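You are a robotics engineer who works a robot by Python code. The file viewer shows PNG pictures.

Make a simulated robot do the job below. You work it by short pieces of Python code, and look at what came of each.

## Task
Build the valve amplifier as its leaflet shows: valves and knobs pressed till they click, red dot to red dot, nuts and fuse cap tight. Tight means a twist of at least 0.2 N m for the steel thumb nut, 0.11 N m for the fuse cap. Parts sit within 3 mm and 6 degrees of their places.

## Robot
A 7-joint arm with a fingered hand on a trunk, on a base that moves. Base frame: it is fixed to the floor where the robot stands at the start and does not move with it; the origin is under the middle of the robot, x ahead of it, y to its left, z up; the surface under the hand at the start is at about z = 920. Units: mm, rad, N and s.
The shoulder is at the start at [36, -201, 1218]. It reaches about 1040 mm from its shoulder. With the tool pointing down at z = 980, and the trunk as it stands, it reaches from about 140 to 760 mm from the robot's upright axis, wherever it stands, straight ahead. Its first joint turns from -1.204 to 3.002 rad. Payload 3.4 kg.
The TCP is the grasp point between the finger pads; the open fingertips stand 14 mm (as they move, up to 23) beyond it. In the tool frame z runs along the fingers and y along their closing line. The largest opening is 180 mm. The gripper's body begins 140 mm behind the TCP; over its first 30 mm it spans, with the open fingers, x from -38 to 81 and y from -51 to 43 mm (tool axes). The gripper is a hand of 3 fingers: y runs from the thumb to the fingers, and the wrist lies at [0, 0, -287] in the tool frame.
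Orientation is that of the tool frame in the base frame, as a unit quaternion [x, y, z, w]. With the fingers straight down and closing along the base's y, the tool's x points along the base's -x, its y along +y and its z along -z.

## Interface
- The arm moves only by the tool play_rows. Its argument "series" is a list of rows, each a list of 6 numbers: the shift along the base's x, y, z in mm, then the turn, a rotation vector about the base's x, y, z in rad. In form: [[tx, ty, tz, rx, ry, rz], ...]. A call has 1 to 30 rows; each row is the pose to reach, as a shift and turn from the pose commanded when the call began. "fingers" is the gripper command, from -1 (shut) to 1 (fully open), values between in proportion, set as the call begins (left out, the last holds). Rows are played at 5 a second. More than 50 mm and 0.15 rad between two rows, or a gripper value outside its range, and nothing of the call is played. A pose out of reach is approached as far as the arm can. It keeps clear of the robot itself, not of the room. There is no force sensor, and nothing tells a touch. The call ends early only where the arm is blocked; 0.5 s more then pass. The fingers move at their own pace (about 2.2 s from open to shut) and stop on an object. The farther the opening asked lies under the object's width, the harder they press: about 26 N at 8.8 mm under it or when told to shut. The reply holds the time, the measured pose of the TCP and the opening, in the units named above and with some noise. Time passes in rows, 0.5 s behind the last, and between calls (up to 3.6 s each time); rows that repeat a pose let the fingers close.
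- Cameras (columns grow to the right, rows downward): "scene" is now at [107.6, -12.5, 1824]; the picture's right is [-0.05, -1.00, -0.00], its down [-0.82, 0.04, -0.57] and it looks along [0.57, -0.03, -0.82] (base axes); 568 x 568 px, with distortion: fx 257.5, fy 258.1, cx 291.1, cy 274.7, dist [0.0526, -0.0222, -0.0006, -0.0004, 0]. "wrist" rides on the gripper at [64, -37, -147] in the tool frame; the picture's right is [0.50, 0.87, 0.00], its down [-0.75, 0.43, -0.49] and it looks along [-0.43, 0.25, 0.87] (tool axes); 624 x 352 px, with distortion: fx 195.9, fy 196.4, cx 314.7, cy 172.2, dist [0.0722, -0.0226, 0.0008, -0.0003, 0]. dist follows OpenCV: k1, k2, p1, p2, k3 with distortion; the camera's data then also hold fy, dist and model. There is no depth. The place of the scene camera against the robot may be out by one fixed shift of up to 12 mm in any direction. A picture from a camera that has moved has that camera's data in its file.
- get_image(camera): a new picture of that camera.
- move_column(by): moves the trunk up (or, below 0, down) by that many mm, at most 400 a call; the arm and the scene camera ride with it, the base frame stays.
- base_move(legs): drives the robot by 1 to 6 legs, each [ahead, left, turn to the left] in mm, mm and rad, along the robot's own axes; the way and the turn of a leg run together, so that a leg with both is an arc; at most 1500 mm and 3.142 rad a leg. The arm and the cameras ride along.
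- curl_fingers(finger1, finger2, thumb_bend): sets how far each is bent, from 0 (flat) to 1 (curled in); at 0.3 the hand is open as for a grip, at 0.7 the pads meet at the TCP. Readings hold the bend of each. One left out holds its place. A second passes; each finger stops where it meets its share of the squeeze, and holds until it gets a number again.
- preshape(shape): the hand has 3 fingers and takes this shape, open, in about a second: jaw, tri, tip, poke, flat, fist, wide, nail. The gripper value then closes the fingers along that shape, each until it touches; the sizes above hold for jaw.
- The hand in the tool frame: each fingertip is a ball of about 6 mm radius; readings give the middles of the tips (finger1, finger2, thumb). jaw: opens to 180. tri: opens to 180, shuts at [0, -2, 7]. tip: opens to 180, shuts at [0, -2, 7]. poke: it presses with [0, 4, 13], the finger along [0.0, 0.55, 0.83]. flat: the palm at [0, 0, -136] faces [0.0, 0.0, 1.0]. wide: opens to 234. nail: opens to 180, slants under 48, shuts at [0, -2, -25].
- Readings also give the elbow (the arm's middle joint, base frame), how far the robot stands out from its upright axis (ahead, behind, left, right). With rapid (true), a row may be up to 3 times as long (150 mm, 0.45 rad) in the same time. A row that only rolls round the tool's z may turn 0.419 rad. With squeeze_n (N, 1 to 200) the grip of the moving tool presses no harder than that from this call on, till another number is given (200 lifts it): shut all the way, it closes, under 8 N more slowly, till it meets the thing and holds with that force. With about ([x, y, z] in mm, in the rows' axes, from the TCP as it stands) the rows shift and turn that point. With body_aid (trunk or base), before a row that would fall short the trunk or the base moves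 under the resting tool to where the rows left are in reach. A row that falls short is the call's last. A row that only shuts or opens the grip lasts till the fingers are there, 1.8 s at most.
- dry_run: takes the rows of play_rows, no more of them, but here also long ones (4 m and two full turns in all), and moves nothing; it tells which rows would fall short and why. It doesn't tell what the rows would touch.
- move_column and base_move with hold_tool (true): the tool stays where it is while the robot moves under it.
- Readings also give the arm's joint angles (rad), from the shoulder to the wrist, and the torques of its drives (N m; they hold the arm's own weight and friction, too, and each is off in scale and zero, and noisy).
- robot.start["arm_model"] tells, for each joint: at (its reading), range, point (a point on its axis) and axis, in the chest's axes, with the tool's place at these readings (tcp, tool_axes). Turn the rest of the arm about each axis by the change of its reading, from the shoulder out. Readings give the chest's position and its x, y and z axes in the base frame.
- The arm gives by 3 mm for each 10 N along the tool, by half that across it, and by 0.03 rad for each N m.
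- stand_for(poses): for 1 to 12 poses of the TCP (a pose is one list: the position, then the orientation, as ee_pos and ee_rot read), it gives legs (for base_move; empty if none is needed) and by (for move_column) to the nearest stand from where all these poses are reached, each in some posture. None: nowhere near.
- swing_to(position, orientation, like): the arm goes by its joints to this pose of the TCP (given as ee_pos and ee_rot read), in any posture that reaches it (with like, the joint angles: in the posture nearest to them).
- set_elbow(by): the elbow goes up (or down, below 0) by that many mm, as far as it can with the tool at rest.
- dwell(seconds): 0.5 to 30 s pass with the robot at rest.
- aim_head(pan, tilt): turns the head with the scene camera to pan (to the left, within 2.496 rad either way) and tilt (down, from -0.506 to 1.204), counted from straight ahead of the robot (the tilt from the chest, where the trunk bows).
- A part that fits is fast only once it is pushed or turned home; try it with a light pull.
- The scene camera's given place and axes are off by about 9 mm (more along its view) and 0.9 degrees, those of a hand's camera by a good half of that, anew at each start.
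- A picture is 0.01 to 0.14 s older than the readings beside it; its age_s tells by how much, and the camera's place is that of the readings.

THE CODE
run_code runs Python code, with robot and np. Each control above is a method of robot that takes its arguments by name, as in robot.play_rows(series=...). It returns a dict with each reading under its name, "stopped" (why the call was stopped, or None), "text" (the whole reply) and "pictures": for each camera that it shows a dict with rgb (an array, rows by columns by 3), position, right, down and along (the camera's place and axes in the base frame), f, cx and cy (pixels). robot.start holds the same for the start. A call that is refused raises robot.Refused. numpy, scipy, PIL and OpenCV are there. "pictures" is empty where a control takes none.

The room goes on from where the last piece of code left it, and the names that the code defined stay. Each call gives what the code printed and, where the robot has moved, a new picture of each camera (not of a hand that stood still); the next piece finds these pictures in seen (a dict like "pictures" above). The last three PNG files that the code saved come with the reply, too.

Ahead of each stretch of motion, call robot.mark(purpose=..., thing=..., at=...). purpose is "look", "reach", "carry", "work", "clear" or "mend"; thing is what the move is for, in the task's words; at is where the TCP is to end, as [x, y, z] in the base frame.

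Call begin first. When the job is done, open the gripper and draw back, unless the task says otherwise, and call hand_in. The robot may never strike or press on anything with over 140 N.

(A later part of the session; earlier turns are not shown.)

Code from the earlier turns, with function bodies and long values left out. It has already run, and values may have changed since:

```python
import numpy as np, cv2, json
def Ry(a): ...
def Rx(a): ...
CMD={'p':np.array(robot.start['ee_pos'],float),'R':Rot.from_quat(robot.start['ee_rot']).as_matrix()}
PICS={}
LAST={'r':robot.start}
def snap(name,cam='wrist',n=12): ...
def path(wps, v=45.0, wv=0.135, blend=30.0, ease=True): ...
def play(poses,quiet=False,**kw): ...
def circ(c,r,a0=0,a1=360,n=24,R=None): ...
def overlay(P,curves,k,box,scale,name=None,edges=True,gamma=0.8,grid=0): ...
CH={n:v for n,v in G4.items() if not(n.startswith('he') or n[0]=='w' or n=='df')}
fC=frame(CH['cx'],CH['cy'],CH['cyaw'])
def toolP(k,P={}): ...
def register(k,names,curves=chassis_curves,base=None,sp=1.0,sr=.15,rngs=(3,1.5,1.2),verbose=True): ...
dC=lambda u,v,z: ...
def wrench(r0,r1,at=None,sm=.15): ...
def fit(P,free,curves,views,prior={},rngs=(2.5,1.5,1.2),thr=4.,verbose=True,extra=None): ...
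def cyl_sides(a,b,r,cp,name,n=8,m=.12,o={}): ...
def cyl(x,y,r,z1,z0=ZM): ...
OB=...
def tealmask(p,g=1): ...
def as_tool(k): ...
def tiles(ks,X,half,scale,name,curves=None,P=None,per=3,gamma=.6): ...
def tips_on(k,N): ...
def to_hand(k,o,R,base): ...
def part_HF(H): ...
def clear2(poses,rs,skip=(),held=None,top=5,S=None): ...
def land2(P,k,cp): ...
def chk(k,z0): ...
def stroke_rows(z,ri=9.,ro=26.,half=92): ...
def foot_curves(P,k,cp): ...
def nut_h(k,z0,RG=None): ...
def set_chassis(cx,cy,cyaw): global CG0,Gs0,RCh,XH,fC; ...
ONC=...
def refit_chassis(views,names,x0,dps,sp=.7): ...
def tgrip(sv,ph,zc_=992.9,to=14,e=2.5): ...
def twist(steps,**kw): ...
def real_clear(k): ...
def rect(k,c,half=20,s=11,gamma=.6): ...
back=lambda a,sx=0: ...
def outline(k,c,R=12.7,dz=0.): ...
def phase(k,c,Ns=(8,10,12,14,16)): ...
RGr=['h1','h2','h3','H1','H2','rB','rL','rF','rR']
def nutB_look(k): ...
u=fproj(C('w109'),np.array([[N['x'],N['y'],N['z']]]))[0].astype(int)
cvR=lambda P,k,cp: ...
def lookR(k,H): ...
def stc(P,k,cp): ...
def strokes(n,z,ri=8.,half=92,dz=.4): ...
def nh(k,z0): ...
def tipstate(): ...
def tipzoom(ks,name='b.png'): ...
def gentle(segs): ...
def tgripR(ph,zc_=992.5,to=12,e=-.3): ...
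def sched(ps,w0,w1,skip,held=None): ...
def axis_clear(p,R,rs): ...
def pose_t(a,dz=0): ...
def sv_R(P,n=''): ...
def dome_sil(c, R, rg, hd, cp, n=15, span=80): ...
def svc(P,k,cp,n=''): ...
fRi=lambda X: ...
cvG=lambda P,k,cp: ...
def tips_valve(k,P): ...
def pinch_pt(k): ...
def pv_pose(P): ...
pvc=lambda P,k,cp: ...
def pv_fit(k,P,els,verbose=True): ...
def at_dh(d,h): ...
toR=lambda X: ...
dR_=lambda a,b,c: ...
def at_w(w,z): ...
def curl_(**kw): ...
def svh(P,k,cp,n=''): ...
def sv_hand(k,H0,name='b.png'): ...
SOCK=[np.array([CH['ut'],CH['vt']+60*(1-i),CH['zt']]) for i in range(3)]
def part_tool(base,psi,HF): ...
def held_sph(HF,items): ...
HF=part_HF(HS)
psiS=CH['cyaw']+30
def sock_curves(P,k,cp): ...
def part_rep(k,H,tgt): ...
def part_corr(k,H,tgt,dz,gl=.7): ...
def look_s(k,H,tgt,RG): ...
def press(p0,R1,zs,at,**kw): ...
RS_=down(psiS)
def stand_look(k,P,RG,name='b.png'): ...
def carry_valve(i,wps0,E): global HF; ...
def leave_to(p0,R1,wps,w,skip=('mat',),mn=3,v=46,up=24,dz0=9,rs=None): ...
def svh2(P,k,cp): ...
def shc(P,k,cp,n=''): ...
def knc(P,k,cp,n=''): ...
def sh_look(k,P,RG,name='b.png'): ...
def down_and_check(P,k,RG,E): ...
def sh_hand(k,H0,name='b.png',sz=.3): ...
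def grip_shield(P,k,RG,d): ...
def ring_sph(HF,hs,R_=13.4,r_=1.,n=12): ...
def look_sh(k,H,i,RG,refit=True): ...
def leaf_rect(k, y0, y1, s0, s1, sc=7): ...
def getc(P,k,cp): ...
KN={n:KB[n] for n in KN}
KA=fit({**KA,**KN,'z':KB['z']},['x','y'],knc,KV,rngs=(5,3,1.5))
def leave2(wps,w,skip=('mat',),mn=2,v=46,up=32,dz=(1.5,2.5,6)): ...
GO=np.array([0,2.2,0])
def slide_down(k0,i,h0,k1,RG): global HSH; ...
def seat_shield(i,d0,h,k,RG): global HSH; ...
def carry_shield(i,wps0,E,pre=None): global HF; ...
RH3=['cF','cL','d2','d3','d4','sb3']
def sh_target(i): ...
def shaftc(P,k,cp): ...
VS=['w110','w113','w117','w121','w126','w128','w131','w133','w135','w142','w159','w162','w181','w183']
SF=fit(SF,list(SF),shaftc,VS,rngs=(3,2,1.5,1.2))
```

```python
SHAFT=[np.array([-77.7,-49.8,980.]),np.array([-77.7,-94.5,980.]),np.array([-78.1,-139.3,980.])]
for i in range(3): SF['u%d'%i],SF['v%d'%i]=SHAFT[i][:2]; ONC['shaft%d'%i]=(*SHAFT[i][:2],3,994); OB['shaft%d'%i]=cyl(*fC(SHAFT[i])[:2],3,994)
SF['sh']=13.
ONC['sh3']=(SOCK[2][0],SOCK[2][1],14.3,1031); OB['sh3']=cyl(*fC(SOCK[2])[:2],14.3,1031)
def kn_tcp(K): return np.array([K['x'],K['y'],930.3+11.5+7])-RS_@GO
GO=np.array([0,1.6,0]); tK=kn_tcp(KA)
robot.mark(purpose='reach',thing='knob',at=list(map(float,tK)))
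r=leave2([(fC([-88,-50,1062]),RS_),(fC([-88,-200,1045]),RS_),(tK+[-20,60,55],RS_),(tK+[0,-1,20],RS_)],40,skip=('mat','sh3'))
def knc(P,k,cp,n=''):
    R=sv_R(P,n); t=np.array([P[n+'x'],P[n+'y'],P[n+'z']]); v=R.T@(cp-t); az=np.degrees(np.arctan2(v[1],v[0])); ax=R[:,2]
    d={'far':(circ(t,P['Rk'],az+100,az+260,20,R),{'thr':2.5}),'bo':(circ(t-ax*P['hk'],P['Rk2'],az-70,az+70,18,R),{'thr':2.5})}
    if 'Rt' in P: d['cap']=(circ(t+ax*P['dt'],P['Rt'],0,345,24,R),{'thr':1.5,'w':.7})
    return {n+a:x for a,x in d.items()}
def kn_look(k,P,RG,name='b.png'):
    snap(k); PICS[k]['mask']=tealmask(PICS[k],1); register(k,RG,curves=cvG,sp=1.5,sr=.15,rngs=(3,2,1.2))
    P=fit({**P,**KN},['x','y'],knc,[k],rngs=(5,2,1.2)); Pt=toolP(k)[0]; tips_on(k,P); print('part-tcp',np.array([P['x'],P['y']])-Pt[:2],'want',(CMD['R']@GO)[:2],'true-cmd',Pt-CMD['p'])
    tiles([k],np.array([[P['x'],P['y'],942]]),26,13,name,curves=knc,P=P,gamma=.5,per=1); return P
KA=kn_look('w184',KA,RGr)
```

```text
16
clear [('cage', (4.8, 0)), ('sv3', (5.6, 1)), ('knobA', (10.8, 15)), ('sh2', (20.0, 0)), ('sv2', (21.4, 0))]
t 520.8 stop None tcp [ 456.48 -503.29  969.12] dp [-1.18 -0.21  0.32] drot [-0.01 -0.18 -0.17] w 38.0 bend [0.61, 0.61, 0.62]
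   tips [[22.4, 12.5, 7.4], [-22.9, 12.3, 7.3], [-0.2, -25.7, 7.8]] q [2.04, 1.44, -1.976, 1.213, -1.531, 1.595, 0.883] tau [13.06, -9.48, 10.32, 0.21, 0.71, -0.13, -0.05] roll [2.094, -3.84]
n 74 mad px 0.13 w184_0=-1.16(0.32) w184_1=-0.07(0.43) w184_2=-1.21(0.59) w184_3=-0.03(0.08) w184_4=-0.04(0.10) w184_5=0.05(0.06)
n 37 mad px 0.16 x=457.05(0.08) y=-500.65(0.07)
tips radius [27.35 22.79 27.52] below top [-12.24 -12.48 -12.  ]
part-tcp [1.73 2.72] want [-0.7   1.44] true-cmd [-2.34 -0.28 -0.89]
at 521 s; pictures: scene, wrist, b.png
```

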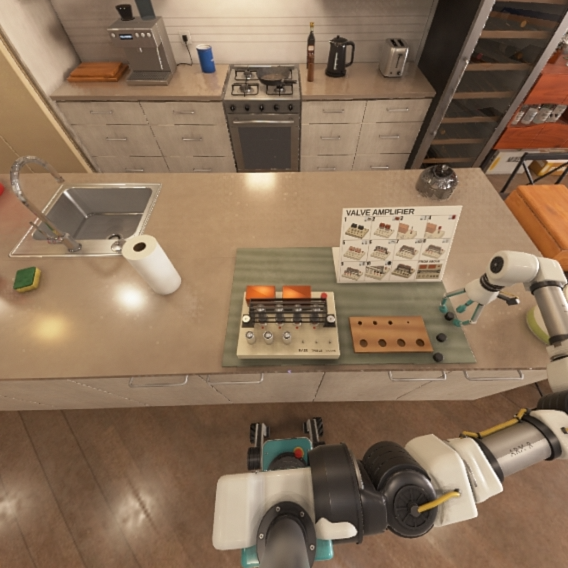

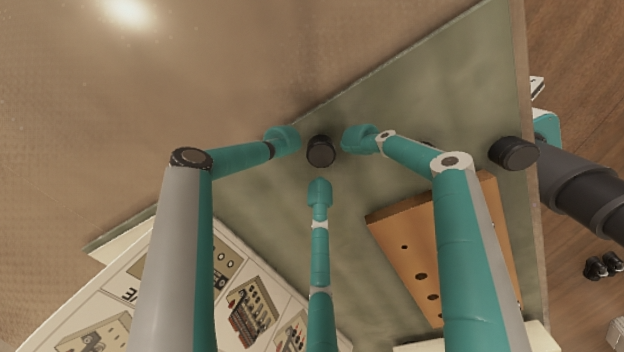

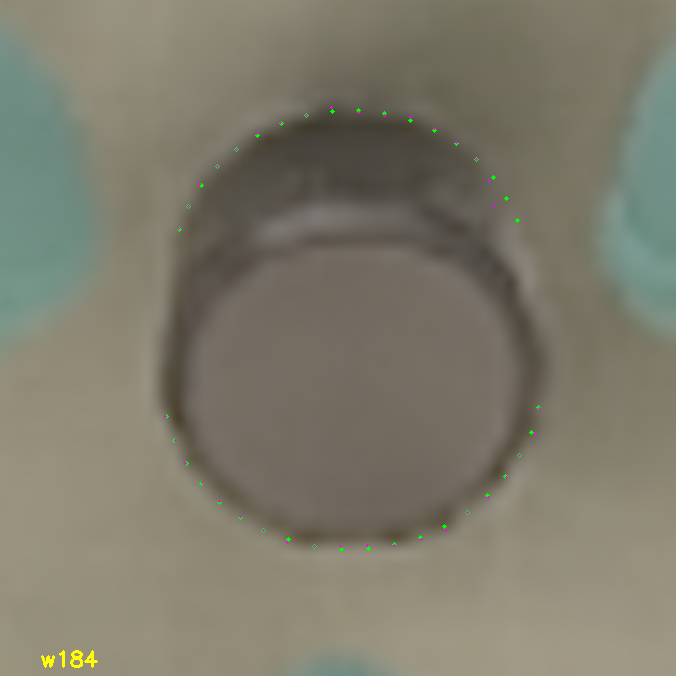

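```python
def kn_down(K,k,RG,E):
    p1=kn_tcp(K)-E
    r=play([(p1+[0,0,14],RS_),(p1+[0,0,7],RS_),(p1+[0,0,2],RS_),(p1,RS_),(p1,RS_)]); K=kn_look(k,K,RG)
    return K,np.array([K['x'],K['y']])-toolP(k)[0][:2]-(RS_@GO)[:2]
KA,d=kn_down(KA,'w185',RGr,np.array([-1.2,.4,-.5])); print(d)
q=fit({**KA,'Rt':12.,'dt':1.},['Rt','dt'],knc,['w184','w185'],rngs=(2,1.2)); KN.update(Rt=q['Rt'],dt=q['dt']); KA.update(KN)
tiles(['w185'],np.array([[KA['x'],KA['y'],942]]),26,13,'a.png',curves=knc,P=KA,gamma=.5,per=1)
```

```text
t 522.0 stop None tcp [ 458.96 -500.59  949.75] dp [0.   1.89 0.45] drot [-0.05 -0.14 -0.16] w 38.0 bend [0.61, 0.61, 0.62]
   tips [[22.4, 12.5, 7.4], [-22.9, 12.3, 7.3], [-0.2, -25.7, 7.8]] q [2.0, 1.435, -1.986, 1.216, -1.517, 1.55, 0.89] tau [12.44, -9.65, 9.74, 0.17, 0.83, -0.28, -0.07] roll [2.094, -3.84]
n 70 mad px 0.14 w185_0=-0.90(0.29) w185_1=0.30(0.44) w185_2=-0.79(0.51) w185_3=0.06(0.08) w185_4=0.02(0.08) w185_5=0.05(0.06)
n 38 mad px 0.21 x=457.03(0.07) y=-500.51(0.07)
tips radius [24.62 26.79 25.99] below top [6.66 6.48 6.99]
part-tcp [-1.03 -0.21] want [-0.7   1.44] true-cmd [-0.9   2.19 -0.34]
[-0.33 -1.65]
n 122 mad px 0.26 Rt=11.93(0.07) dt=3.17(0.20)
at 522 s; pictures: scene, wrist, b.png, a.png
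```

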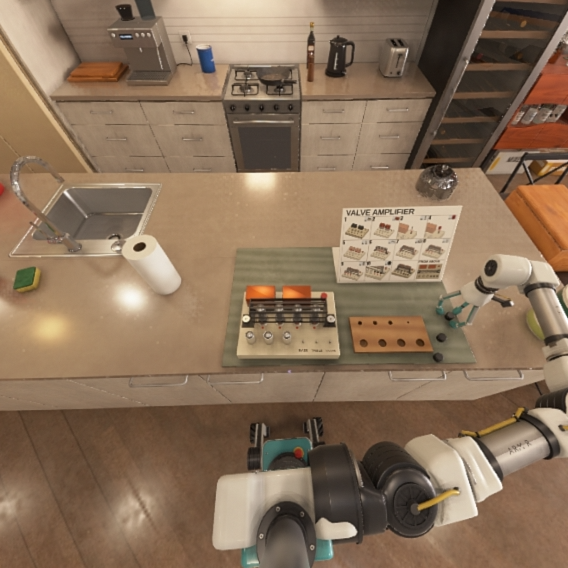

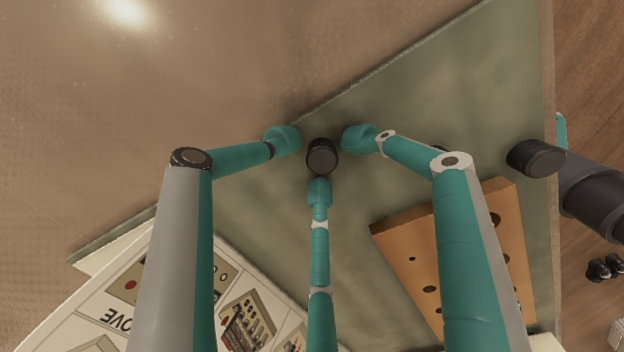

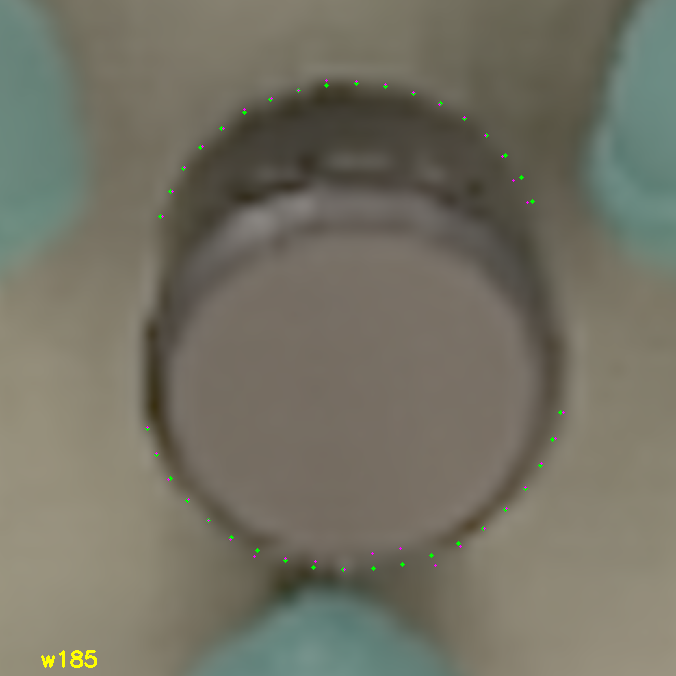

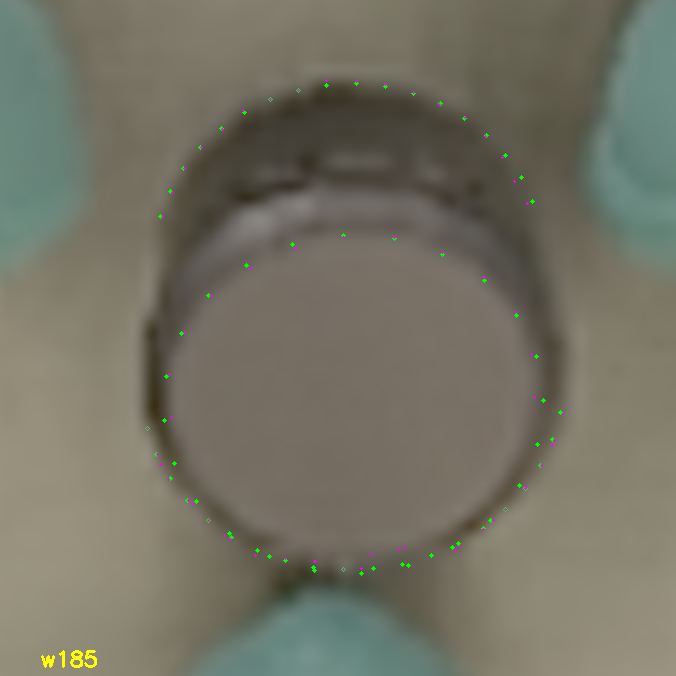

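```python
def knc(P,k,cp,n=''):
    R=sv_R(P,n); t=np.array([P[n+'x'],P[n+'y'],P[n+'z']]); v=R.T@(cp-t); az=np.degrees(np.arctan2(v[1],v[0])); ax=R[:,2]
    d={'far':(circ(t,P['Rk'],az+95,az+265,22,R),{'thr':2.5,'pol':PK}),'bo':(circ(t-ax*P['hk'],P['Rk2'],az-70,az+70,18,R),{'thr':2.5,'pol':PK})}
    if 'Rt' in P: d['cap']=(circ(t+ax*P['dt'],P['Rt'],az-85,az+85,16,R),{'thr':1.2,'w':.7,'pol':-PK})
    return {n+a:x for a,x in d.items()}
for PK in (1,-1): q=fit({**KA,'dt':2.5},['Rt','dt','x','y'],knc,['w184','w185'],rngs=(2,1.2))
```

```text
n 104 mad px 0.20 Rt=11.71(0.14) dt=2.79(0.50) x=457.02(0.05) y=-500.54(0.05)
n 53 mad px 0.51 Rt=13.31(0.15) dt=9.01(0.55) x=455.60(0.09) y=-502.40(0.09)
at 522 s; pictures: none, as the robot has not moved
```

```python
PK=1; KN.update(Rt=11.75,dt=2.7); KA.update(KN)
def kn_hand(k,H0,name='c.png',sz=.25,st=2.5):
    kt=as_tool(k); PICS[kt]['mask']=tealmask(PICS[k],1)
    H=fit(H0,['x','y','z','rx','ry'],knc,[kt],{'z':(H0['z'],sz),'rx':(H0['rx'],st),'ry':(H0['ry'],st)},rngs=(3,2,1.2))
    if name: overlay(H,knc,kt,(u[0]-28,u[1]-32,u[0]+26,u[1]+24),12,name,gamma=.5)
    return H
def grip_knob(K,k,RG,d):
    p1=CMD['p']+[*(d*.7),0]
    if np.hypot(*d)>1.2: play([(p1,RS_)]*2,quiet=True)
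    r=play([(p1,RS_)]*5,fingers=-1,squeeze_n=18)
    snap(k); PICS[k]['mask']=tealmask(PICS[k],1); register(k,RG,curves=cvG,sp=1.5,sr=.15,rngs=(3,2,1.2))
    return kn_hand(k,to_hand(k,[K['x'],K['y'],K['z']],np.eye(3),KN))
HK=grip_knob(KA,'w186',RGr,d)
```

```text
t 524.0 stop None tcp [ 459.98 -500.69  949.51] dp [1.26 2.95 0.21] drot [-0.09 -0.14 -0.18] w 22.3 bend [0.66, 0.65, 0.65]
   tips [[14.0, 8.0, 6.7], [-16.1, 10.2, 7.4], [0.0, -14.0, 6.5]] q [2.0, 1.435, -1.984, 1.211, -1.517, 1.55, 0.887] tau [13.03, -8.67, 10.15, -0.21, 0.77, -0.18, -0.08] roll [2.094, -3.84]
n 69 mad px 0.15 w186_0=-1.27(0.29) w186_1=-0.52(0.41) w186_2=-0.54(0.44) w186_3=0.01(0.06) w186_4=0.00(0.09) w186_5=0.10(0.06)
n 29 mad px 0.51 x=1.63(0.20) y=2.15(0.17) z=-0.57(0.24) rx=0.14(1.20) ry=-3.00(0.80)
at 524 s; pictures: scene, wrist, c.png
```

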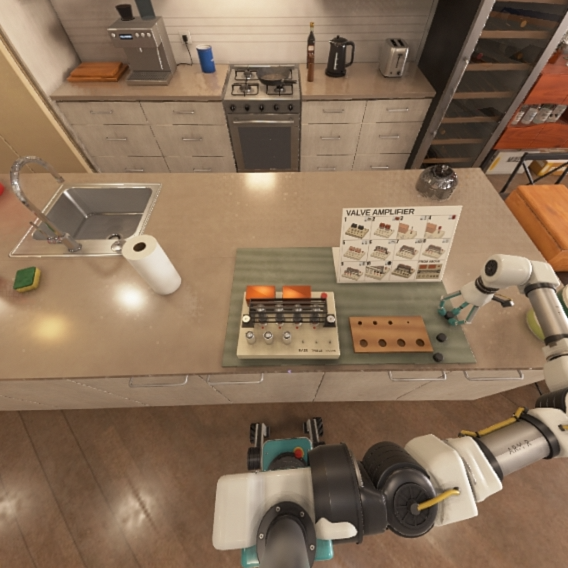

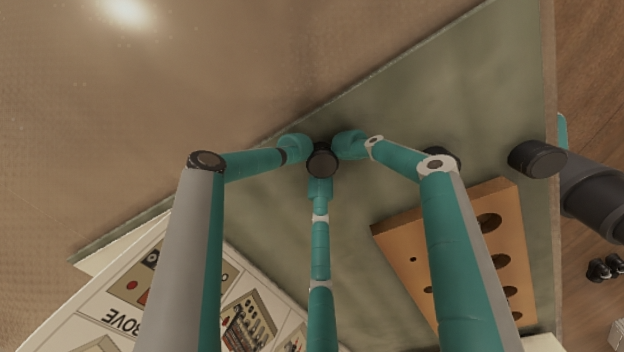

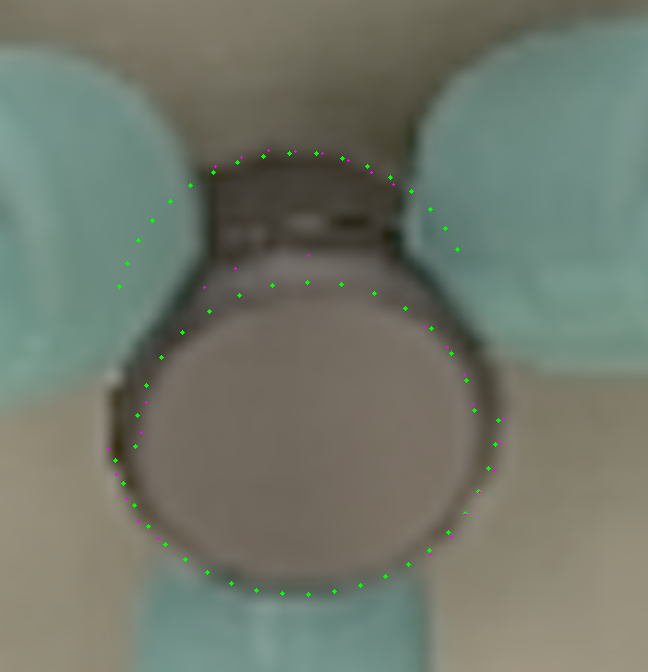

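```python
HK=kn_hand('w186',{**HK,'rx':0.,'ry':0.,'x':HK['x']+.6},st=.7)
OB.pop('knobA',None)
def kn_base(H):
    R=Ry(H['ry'])@Rx(H['rx']); b=np.array([H['x'],H['y'],H['z']])-R[:,2]*H['hk']; return {**H,'x':b[0],'y':b[1],'z':b[2]}
def carry_knob(i,wps0,E,hb=18.):
    global HF
    HF=part_HF(kn_base(HK)); pH,RH=part_tool(fC(SHAFT[i]+[.4,0,hb]),psiS,HF)
    pre=[(CMD['p']+[0,0,6],CMD['R'])]; keep=dict(CMD); CMD['p']=pre[-1][0]
    wps=wps0(RH)+[(fC([-84,SHAFT[i][1]-30,1036]),RH),(pH-E+[0,0,5],RH)]
    ps=path(wps,v=45,blend=22)+[(pH-E+[0,0,2],RH),(pH-E,RH),(pH-E,RH)]; print(len(ps))
    m=clear2(ps,17,skip=('mat',),held=np.r_[ring_sph(HF,(1,9,17),12.7),ring_sph(HF,(1,),5)],top=5); CMD.update(keep); assert m>2.5
    robot.mark(purpose='carry',thing='knob',at=list(map(float,pH-[0,0,17])))
    return play(pre+ps)
p_=CMD['p'].copy()
r=carry_knob(0,lambda RH:[(p_+[-1,2,40],RS_),(fC([-60,-330,1020]),RH),(fC([-88,-190,1036]),RH)],np.array([.8,1.6,0.])); rfree=r
def kn_curves(P,k,cp): return {**land2(P,k,cp),**shaftc(SF,k,cp)}
def look_kn(k,H,i,RG,refit=True):
    snap(k); PICS[k]['mask']=tealmask(PICS[k],2); register(k,RG,curves=kn_curves,sp=2,sr=.15,rngs=(3,2,1.2))
    print({n:round(float(np.mean(v)),2) for (kk,n),v in fit.R.items()})
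    overlay(CH,register.cf,k,(180,0,440,220),4,'a.png')
    if refit: H=kn_hand(k,H,'b.png',st=1.5)
    part_rep(k,kn_base(H),SHAFT[i]); return H
RK0=['cF','cL','cR','d2','d3','d4','fs1','fb1','ft1','fs2','fb2','ft2']
HK=look_kn('w187',HK,0,RK0)
```

```text
n 36 mad px 0.32 x=2.15(0.13) y=2.57(0.10) z=-0.50(0.23) rx=-1.28(0.52) ry=-0.23(0.47)
18
clear [('shaft0', (4.0, 16)), ('sh3', (6.7, 17)), ('sv3', (8.9, 17)), ('cage', (14.7, 17)), ('chassis', (18.0, 16))]
t 528.5 stop None tcp [ 376.83   47.4  1016.55] dp [-1.58  1.01  0.05] drot [ 0.14 -0.13 -0.3 ] w 22.7 bend [0.66, 0.65, 0.65]
   tips [[12.9, 8.4, 7.0], [-16.5, 8.8, 6.9], [0.0, -14.0, 6.5]] q [2.032, 0.735, -1.847, 2.065, -1.283, 1.424, 2.389] tau [18.87, -2.51, 8.98, -2.38, 0.73, -0.17, -0.11] roll [0.698, -5.411]
n 133 mad px 0.48 w187_0=1.31(0.09) w187_1=-0.02(0.07) w187_2=-0.26(0.19) w187_3=0.17(0.06) w187_4=0.21(0.12) w187_5=-0.00(0.03)
{'d2': -0.27, 'd3': -0.17, 'd4': -0.18, 'cF': -0.33, 'cL': -0.04, 'cR': 0.1, 'fs1L': 0.18, 'fs1R': -0.88, 'fb1': -0.16, 'ft1': 0.62, 'fs2L': -0.18, 'fs2R': 0.52, 'fb2': 0.37, 'ft2': 0.25}
n 37 mad px 0.29 x=2.95(0.14) y=2.47(0.11) z=-0.46(0.23) rx=-2.11(0.69) ry=-0.29(0.60)
w187 base-target [ 0.25 -0.5  17.85] lean [-0.36  0.38] true-cmd [-0.27  0.99 -0.21]
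at 529 s; pictures: scene, wrist, c.png, a.png, b.png
```

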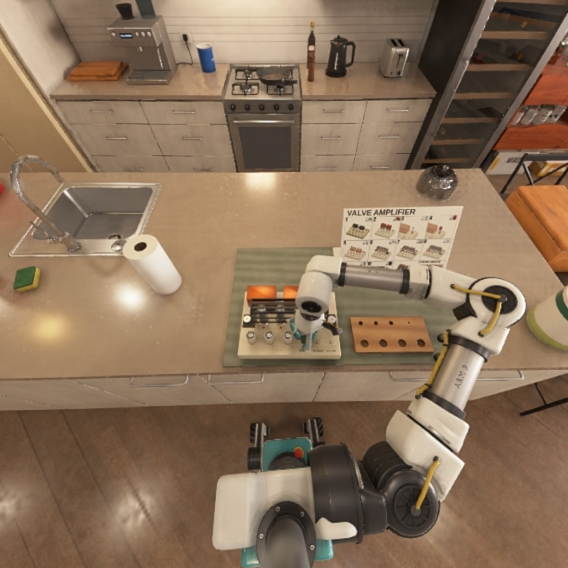

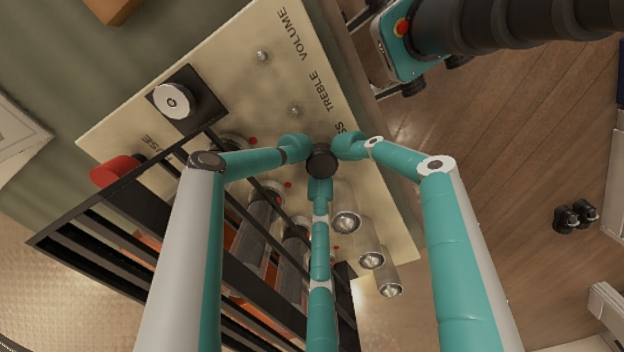

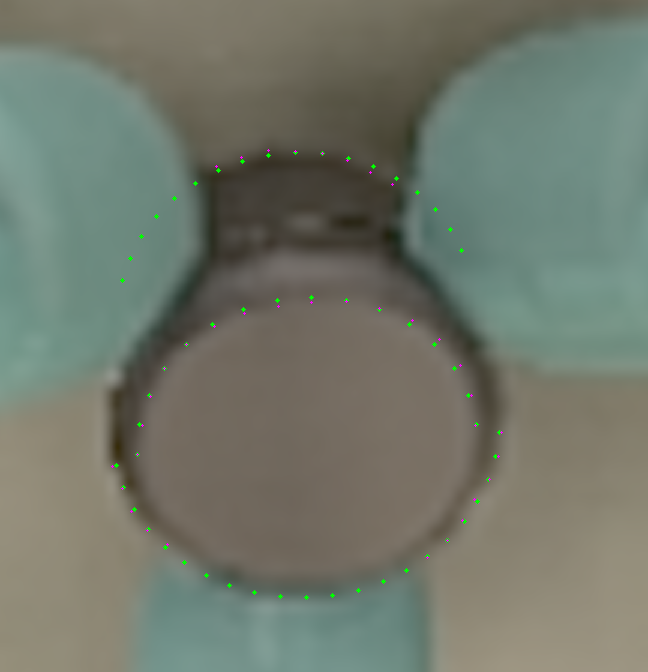

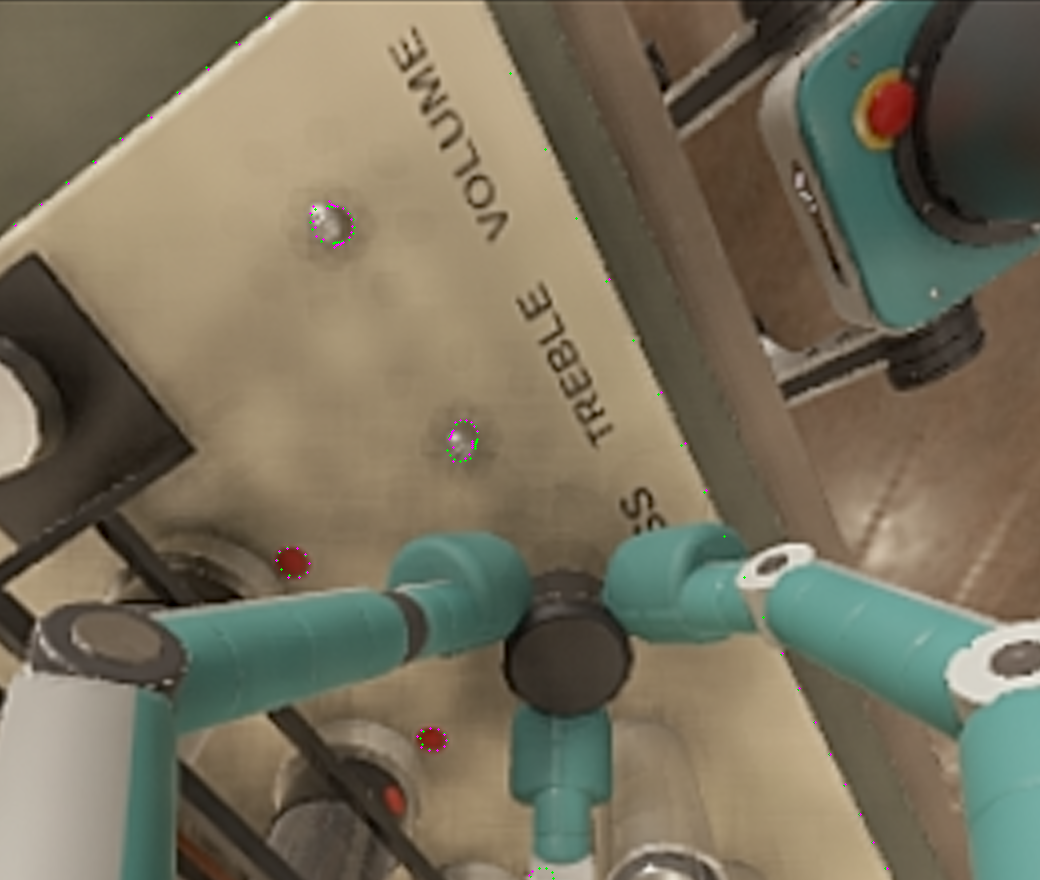

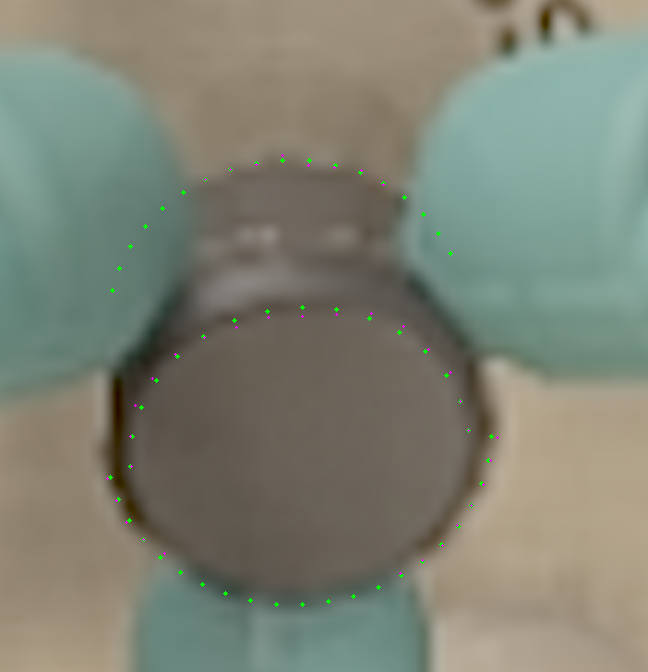

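```python
p0=CMD['p']+dC(.1,.4,0); R1=CMD['R']
m=clear2([(p0-[0,0,17],R1)],17,skip=('mat','shaft0'),top=3)
p,F=press(p0,R1,[2,4.5,7,9,9],fC(SHAFT[0]+[0,0,10]))
HK=look_kn('w188',HK,0,RK0)
```

```text
clear [('sh3', (3.8, 0)), ('chassis', (6.1, 0)), ('sv3', (7.1, 0))]
cmd -9.0 tcp [ 377.74   47.59 1009.78] dp [-0.79  0.81  2.28] F [-0.41 -0.77  3.54] tips [[14.0, 7.6, 6.8], [-16.1, 8.4, 6.3], [0.0, -14.0, 6.5]]
n 128 mad px 0.46 w188_0=1.91(0.08) w188_1=0.35(0.06) w188_2=0.02(0.18) w188_3=0.16(0.06) w188_4=0.07(0.12) w188_5=-0.21(0.03)
{'d3': -0.22, 'd4': -0.21, 'cF': -0.41, 'cL': -0.16, 'cR': 0.13, 'fs1L': -0.03, 'fs1R': -0.63, 'fb1': -0.04, 'ft1': 0.69, 'fs2L': 0.0, 'fs2R': 0.65, 'fb2': 0.16, 'ft2': 0.34}
n 37 mad px 0.35 x=3.02(0.14) y=2.48(0.11) z=-0.50(0.23) rx=-2.24(0.72) ry=-0.34(0.61)
w188 base-target [ 1.83  0.21 11.31] lean [-0.54  0.42] true-cmd [1.12 1.16 2.29]
at 530 s; pictures: scene, wrist, a.png, b.png
```

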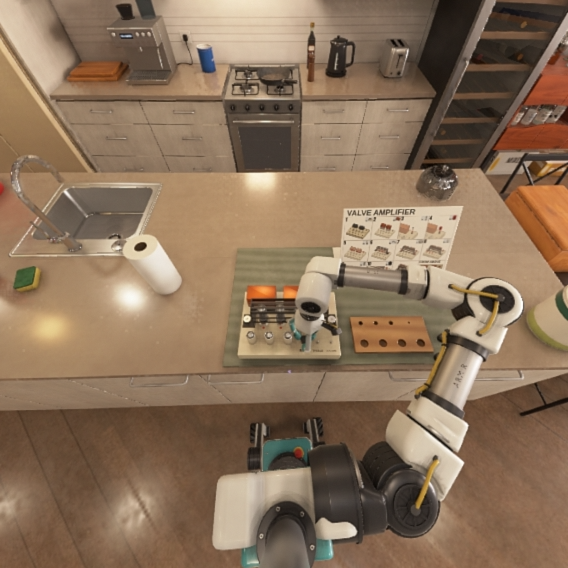

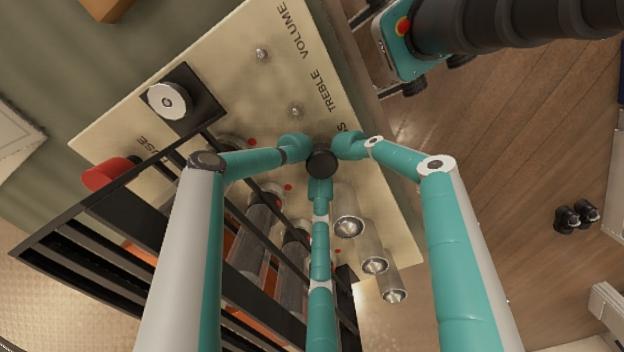

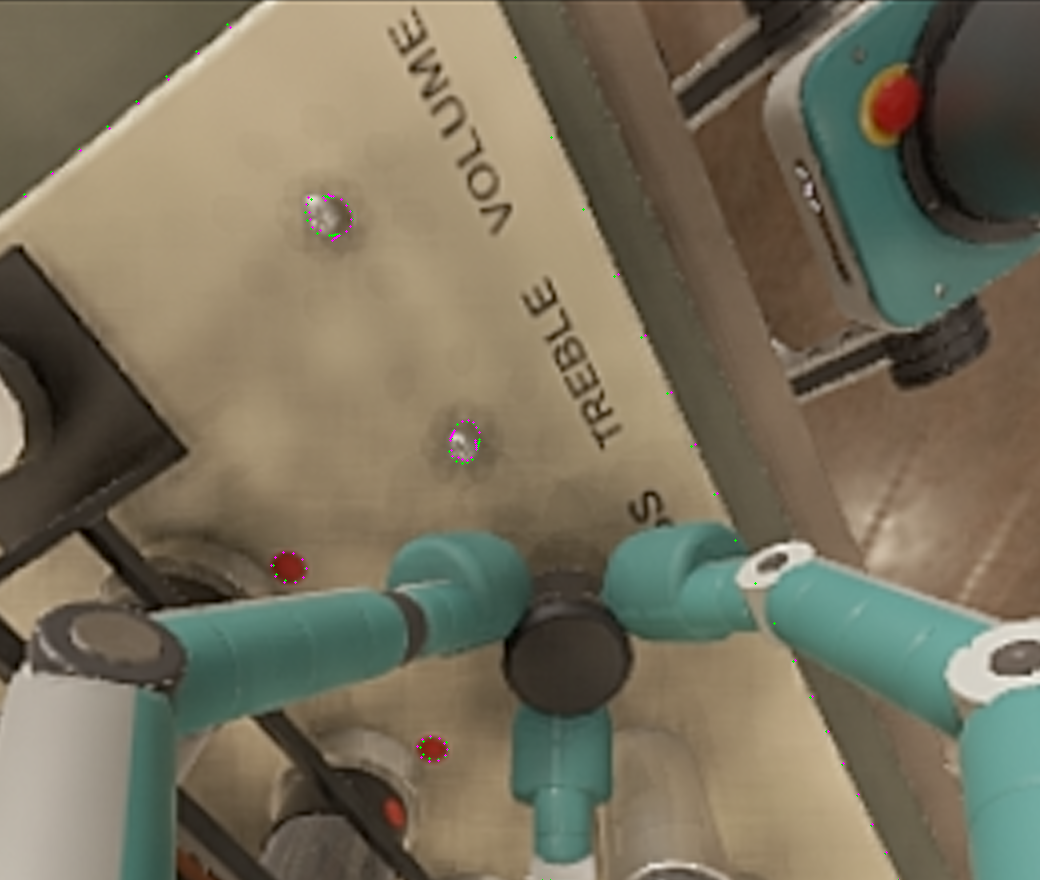

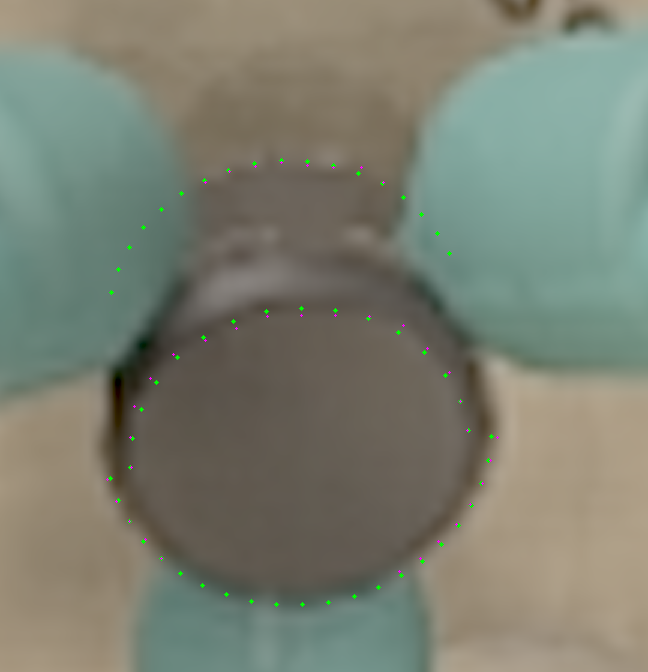

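```python
import inspect
HK=look_kn('w189',HK,0,RK0)
print(wrench(rfree,LAST['r'],fC(SHAFT[0]))[0]); print(HK)
```

```text
n 128 mad px 0.45 w189_0=1.93(0.08) w189_1=0.35(0.06) w189_2=0.05(0.18) w189_3=0.16(0.06) w189_4=0.11(0.12) w189_5=-0.22(0.03)
{'d3': -0.22, 'd4': -0.21, 'cF': -0.41, 'cL': -0.16, 'cR': 0.13, 'fs1L': -0.03, 'fs1R': -0.6, 'fb1': -0.04, 'ft1': 0.68, 'fs2L': -0.0, 'fs2R': 0.65, 'fb2': 0.16, 'ft2': 0.33}
n 37 mad px 0.37 x=3.03(0.14) y=2.49(0.11) z=-0.54(0.23) rx=-2.30(0.72) ry=-0.32(0.61)
w189 base-target [ 1.85  0.21 11.31] lean [-0.52  0.49] true-cmd [1.14 1.17 2.33]
[-0.4  -0.74  3.54  0.03  0.03  0.01]
{'Rk': 13.536538672976118, 'Rk2': 13.703327236268988, 'hk': 18.04633493239181, 'Rt': 11.75, 'dt': 2.7, 'x': 3.0319178452509794, 'y': 2.4949061522080522, 'z': -0.5386138337395099, 'rx': -2.304973454027348, 'ry': -0.31962514301352707}
at 530 s; pictures: a.png, b.png
```

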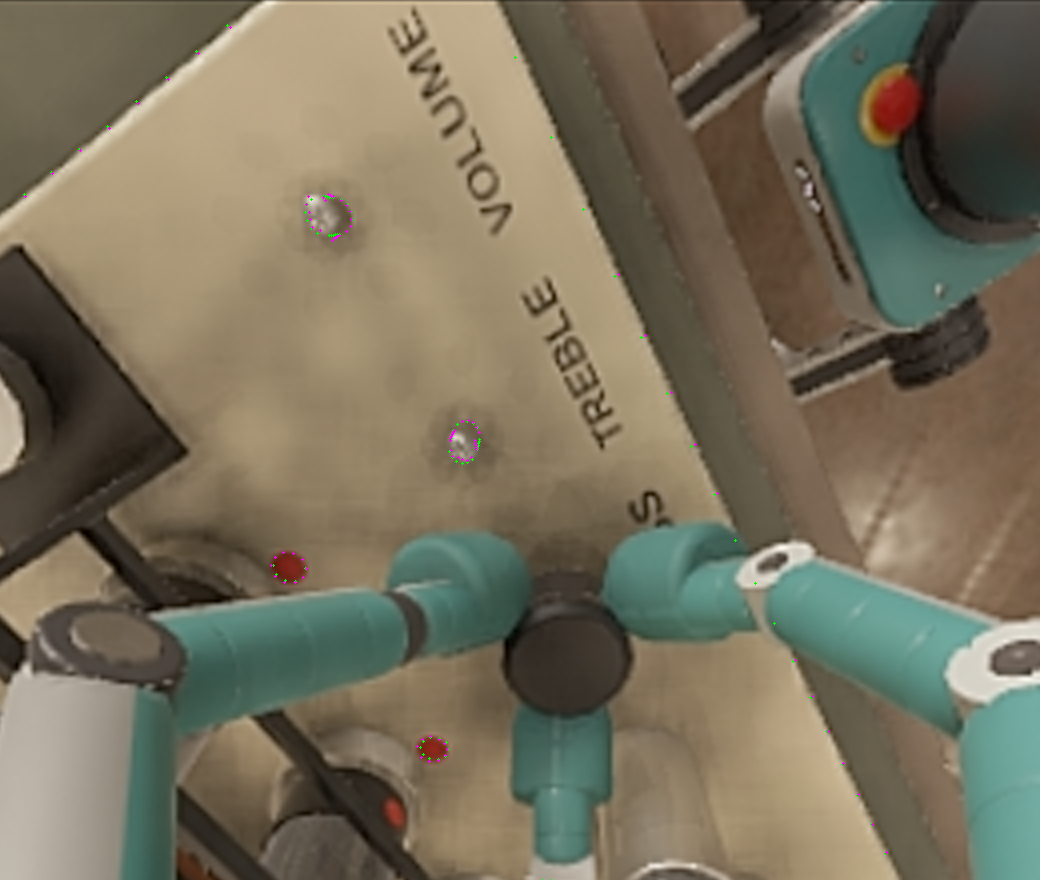

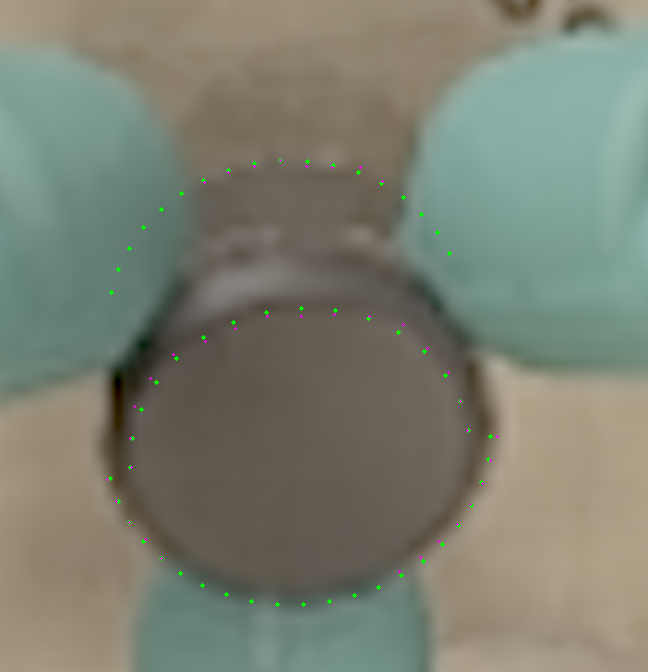

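```python
robot.mark(purpose='work',thing='knob',at=list(map(float,p0+dC(-1.5,0,-17))))
p0=p0+dC(-1.6,-.1,0)
p,F=press(p0,R1,[7.8,8,9.5,11,11],fC(SHAFT[0]))
HK=look_kn('w190',HK,0,RK0)
```

```text
cmd -11.0 tcp [ 378.48   48.57 1008.78] dp [1.56 1.79 3.28] F [ 0.32 -0.29  0.75] tips [[13.0, 8.1, 7.0], [-16.1, 8.4, 6.3], [0.0, -15.3, 5.8]]
n 126 mad px 0.44 w190_0=0.00(0.07) w190_1=0.50(0.06) w190_2=-2.45(0.18) w190_3=0.21(0.05) w190_4=0.01(0.12) w190_5=0.00(0.03)
{'d3': -0.2, 'd4': -0.18, 'cF': -0.34, 'cL': -0.23, 'cR': 0.26, 'fs1L': 0.01, 'fb1': -0.05, 'ft1': 0.92, 'fs2L': -0.27, 'fs2R': 0.46, 'fb2': 0.3, 'ft2': -0.06}
n 35 mad px 0.46 x=3.05(0.14) y=2.02(0.11) z=-0.65(0.23) rx=-1.40(0.74) ry=-1.64(0.61)
w190 base-target [1.1  1.32 7.69] lean [-1.35 -0.99] true-cmd [1.56 2.29 0.82]
at 531 s; pictures: scene, wrist, a.png, b.png
```

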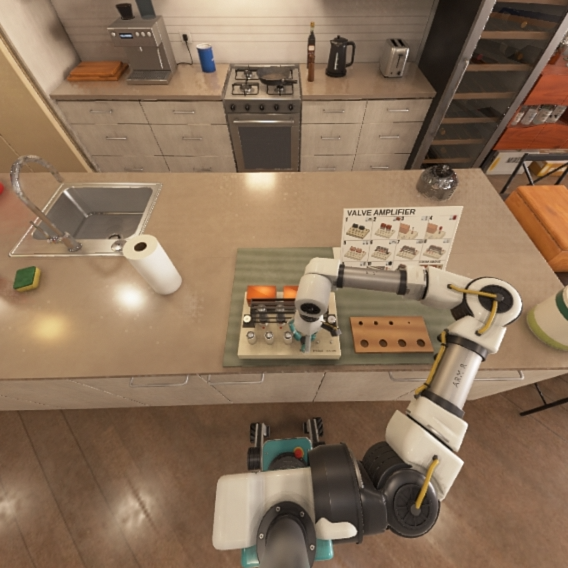

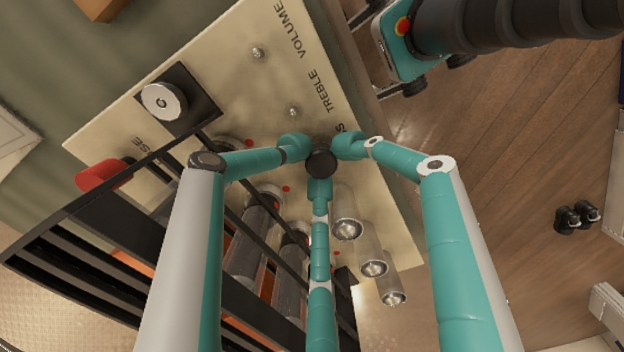

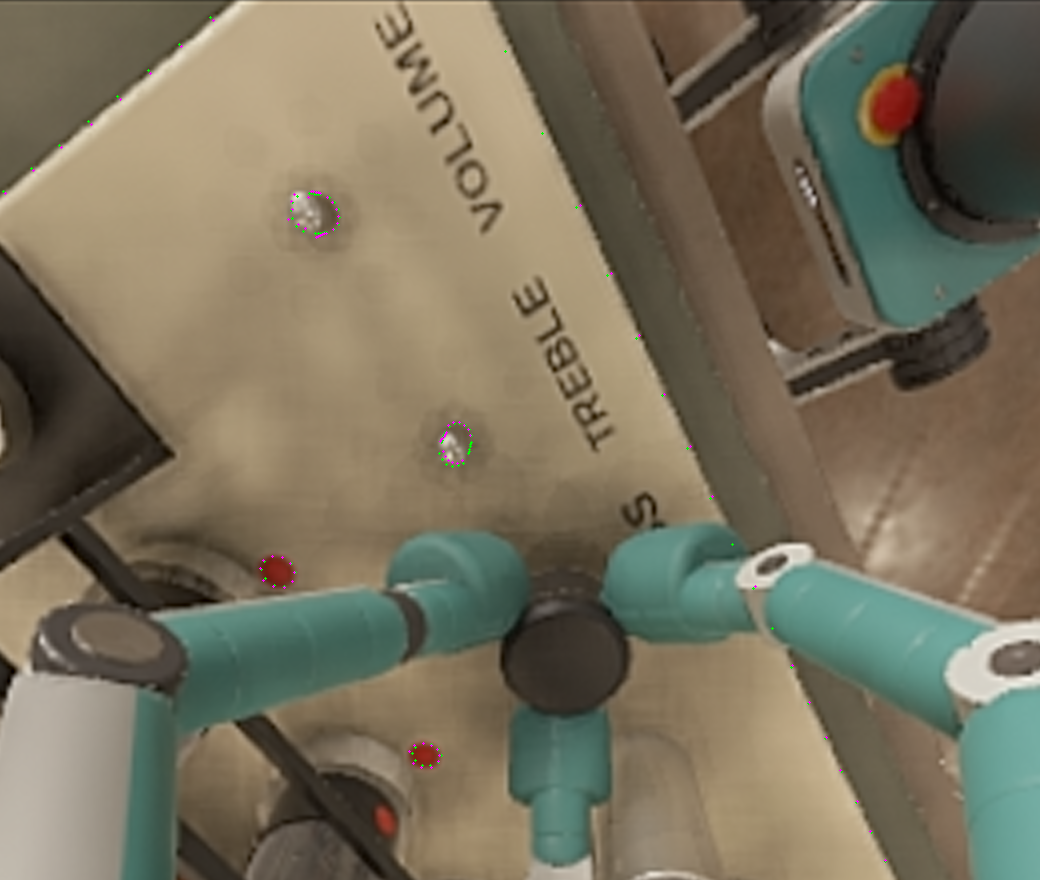

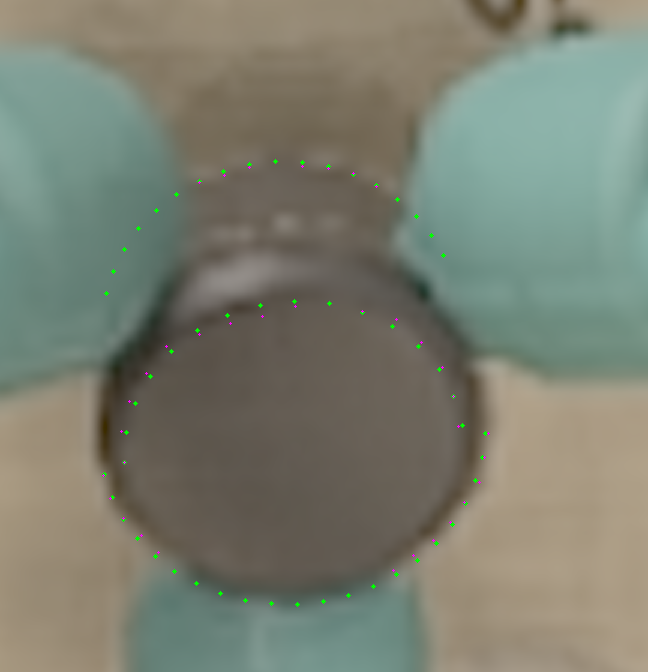

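```python
p0=p0+dC(-.3,-.4,0)
p,F=press(p0,R1,[13,15.5,18,20,20],fC(SHAFT[0]))
HK=look_kn('w191',HK,0,RK0)
```

```text
cmd -20.0 tcp [377.6   47.72 997.44] dp [0.99 1.31 0.94] F [ 0.45 -0.05  3.06] tips [[13.0, 8.1, 7.0], [-16.1, 8.4, 6.3], [0.0, -15.3, 5.8]]
n 120 mad px 0.50 w191_0=0.94(0.06) w191_1=1.32(0.06) w191_2=0.37(0.18) w191_3=0.15(0.06) w191_4=0.10(0.12) w191_5=-0.08(0.03)
{'d3': -0.15, 'd4': -0.01, 'cF': -0.29, 'cL': -0.28, 'cR': 0.25, 'fs1L': 0.34, 'fs1R': -0.44, 'fb1': 0.07, 'ft1': 0.57, 'fs2L': -0.4, 'fs2R': 0.16, 'fb2': 0.3, 'ft2': 0.14}
n 37 mad px 0.37 x=3.38(0.14) y=2.06(0.11) z=-0.72(0.23) rx=-0.98(0.75) ry=-0.49(0.59)
w191 base-target [ 0.99  1.35 -0.92] lean [ 0.02 -0.56] true-cmd [1.93 2.63 1.31]
at 532 s; pictures: scene, wrist, a.png, b.png
```

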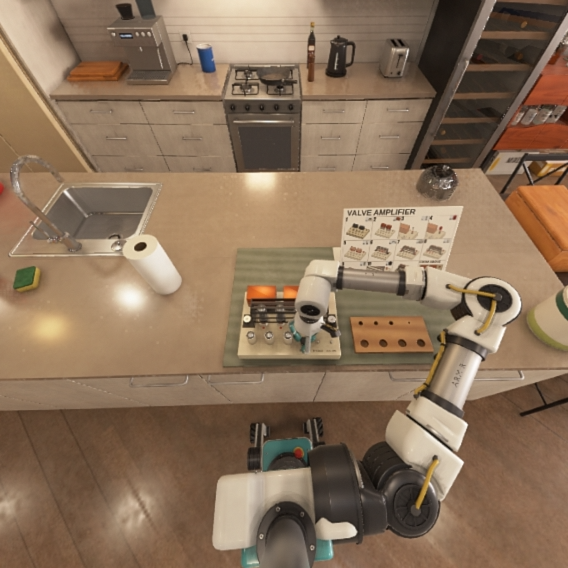

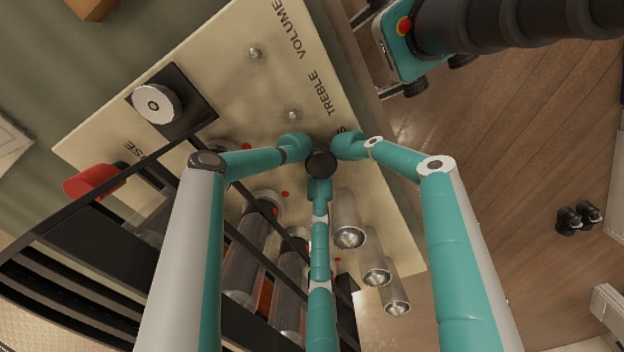

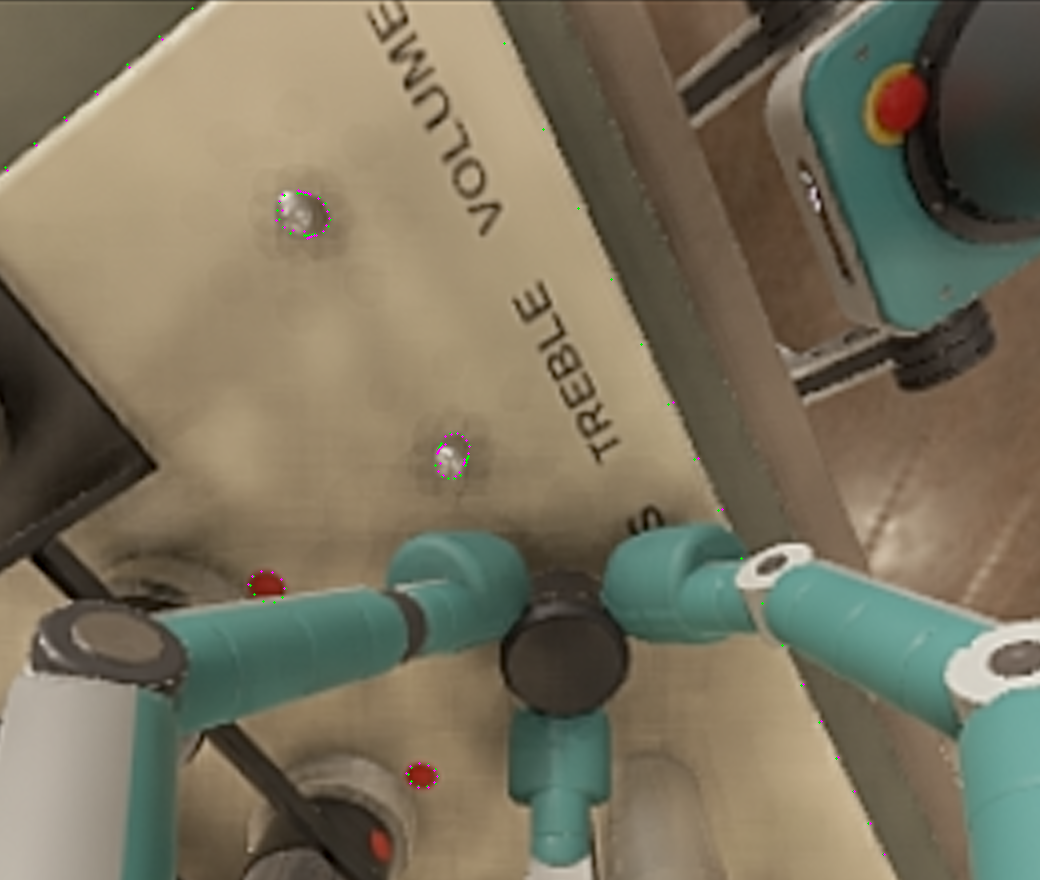

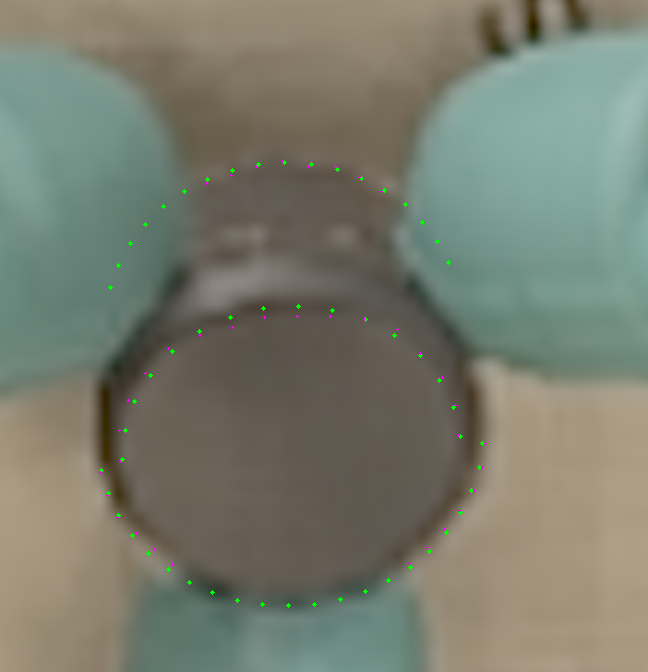

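```python
p,F=press(p0,R1,[22,24,25,25],fC(SHAFT[0]))
HK=look_kn('w192',HK,0,RK0)
```

```text
cmd -25.0 tcp [376.97  47.69 997.82] dp [0.37 1.29 6.32] F [-0.07  0.52 11.25] tips [[13.2, 8.6, 6.2], [-16.1, 8.4, 6.3], [0.1, -13.7, 6.0]]
n 120 mad px 0.41 w192_0=1.46(0.06) w192_1=0.94(0.05) w192_2=-0.67(0.17) w192_3=0.17(0.05) w192_4=0.20(0.12) w192_5=-0.18(0.03)
{'d3': -0.1, 'd4': -0.12, 'cF': -0.28, 'cL': -0.19, 'cR': 0.1, 'fs1L': -0.02, 'fs1R': -0.42, 'fb1': -0.06, 'ft1': 0.96, 'fs2L': 0.04, 'fs2R': 0.28, 'fb2': 0.05, 'ft2': 0.06}
n 35 mad px 0.37 x=3.84(0.15) y=2.52(0.12) z=-0.62(0.23) rx=-1.62(0.78) ry=0.62(0.64)
w192 base-target [ 0.89  1.28 -1.44] lean [0.63 0.37] true-cmd [1.82 2.23 5.65]
at 533 s; pictures: scene, wrist, a.png, b.png
```

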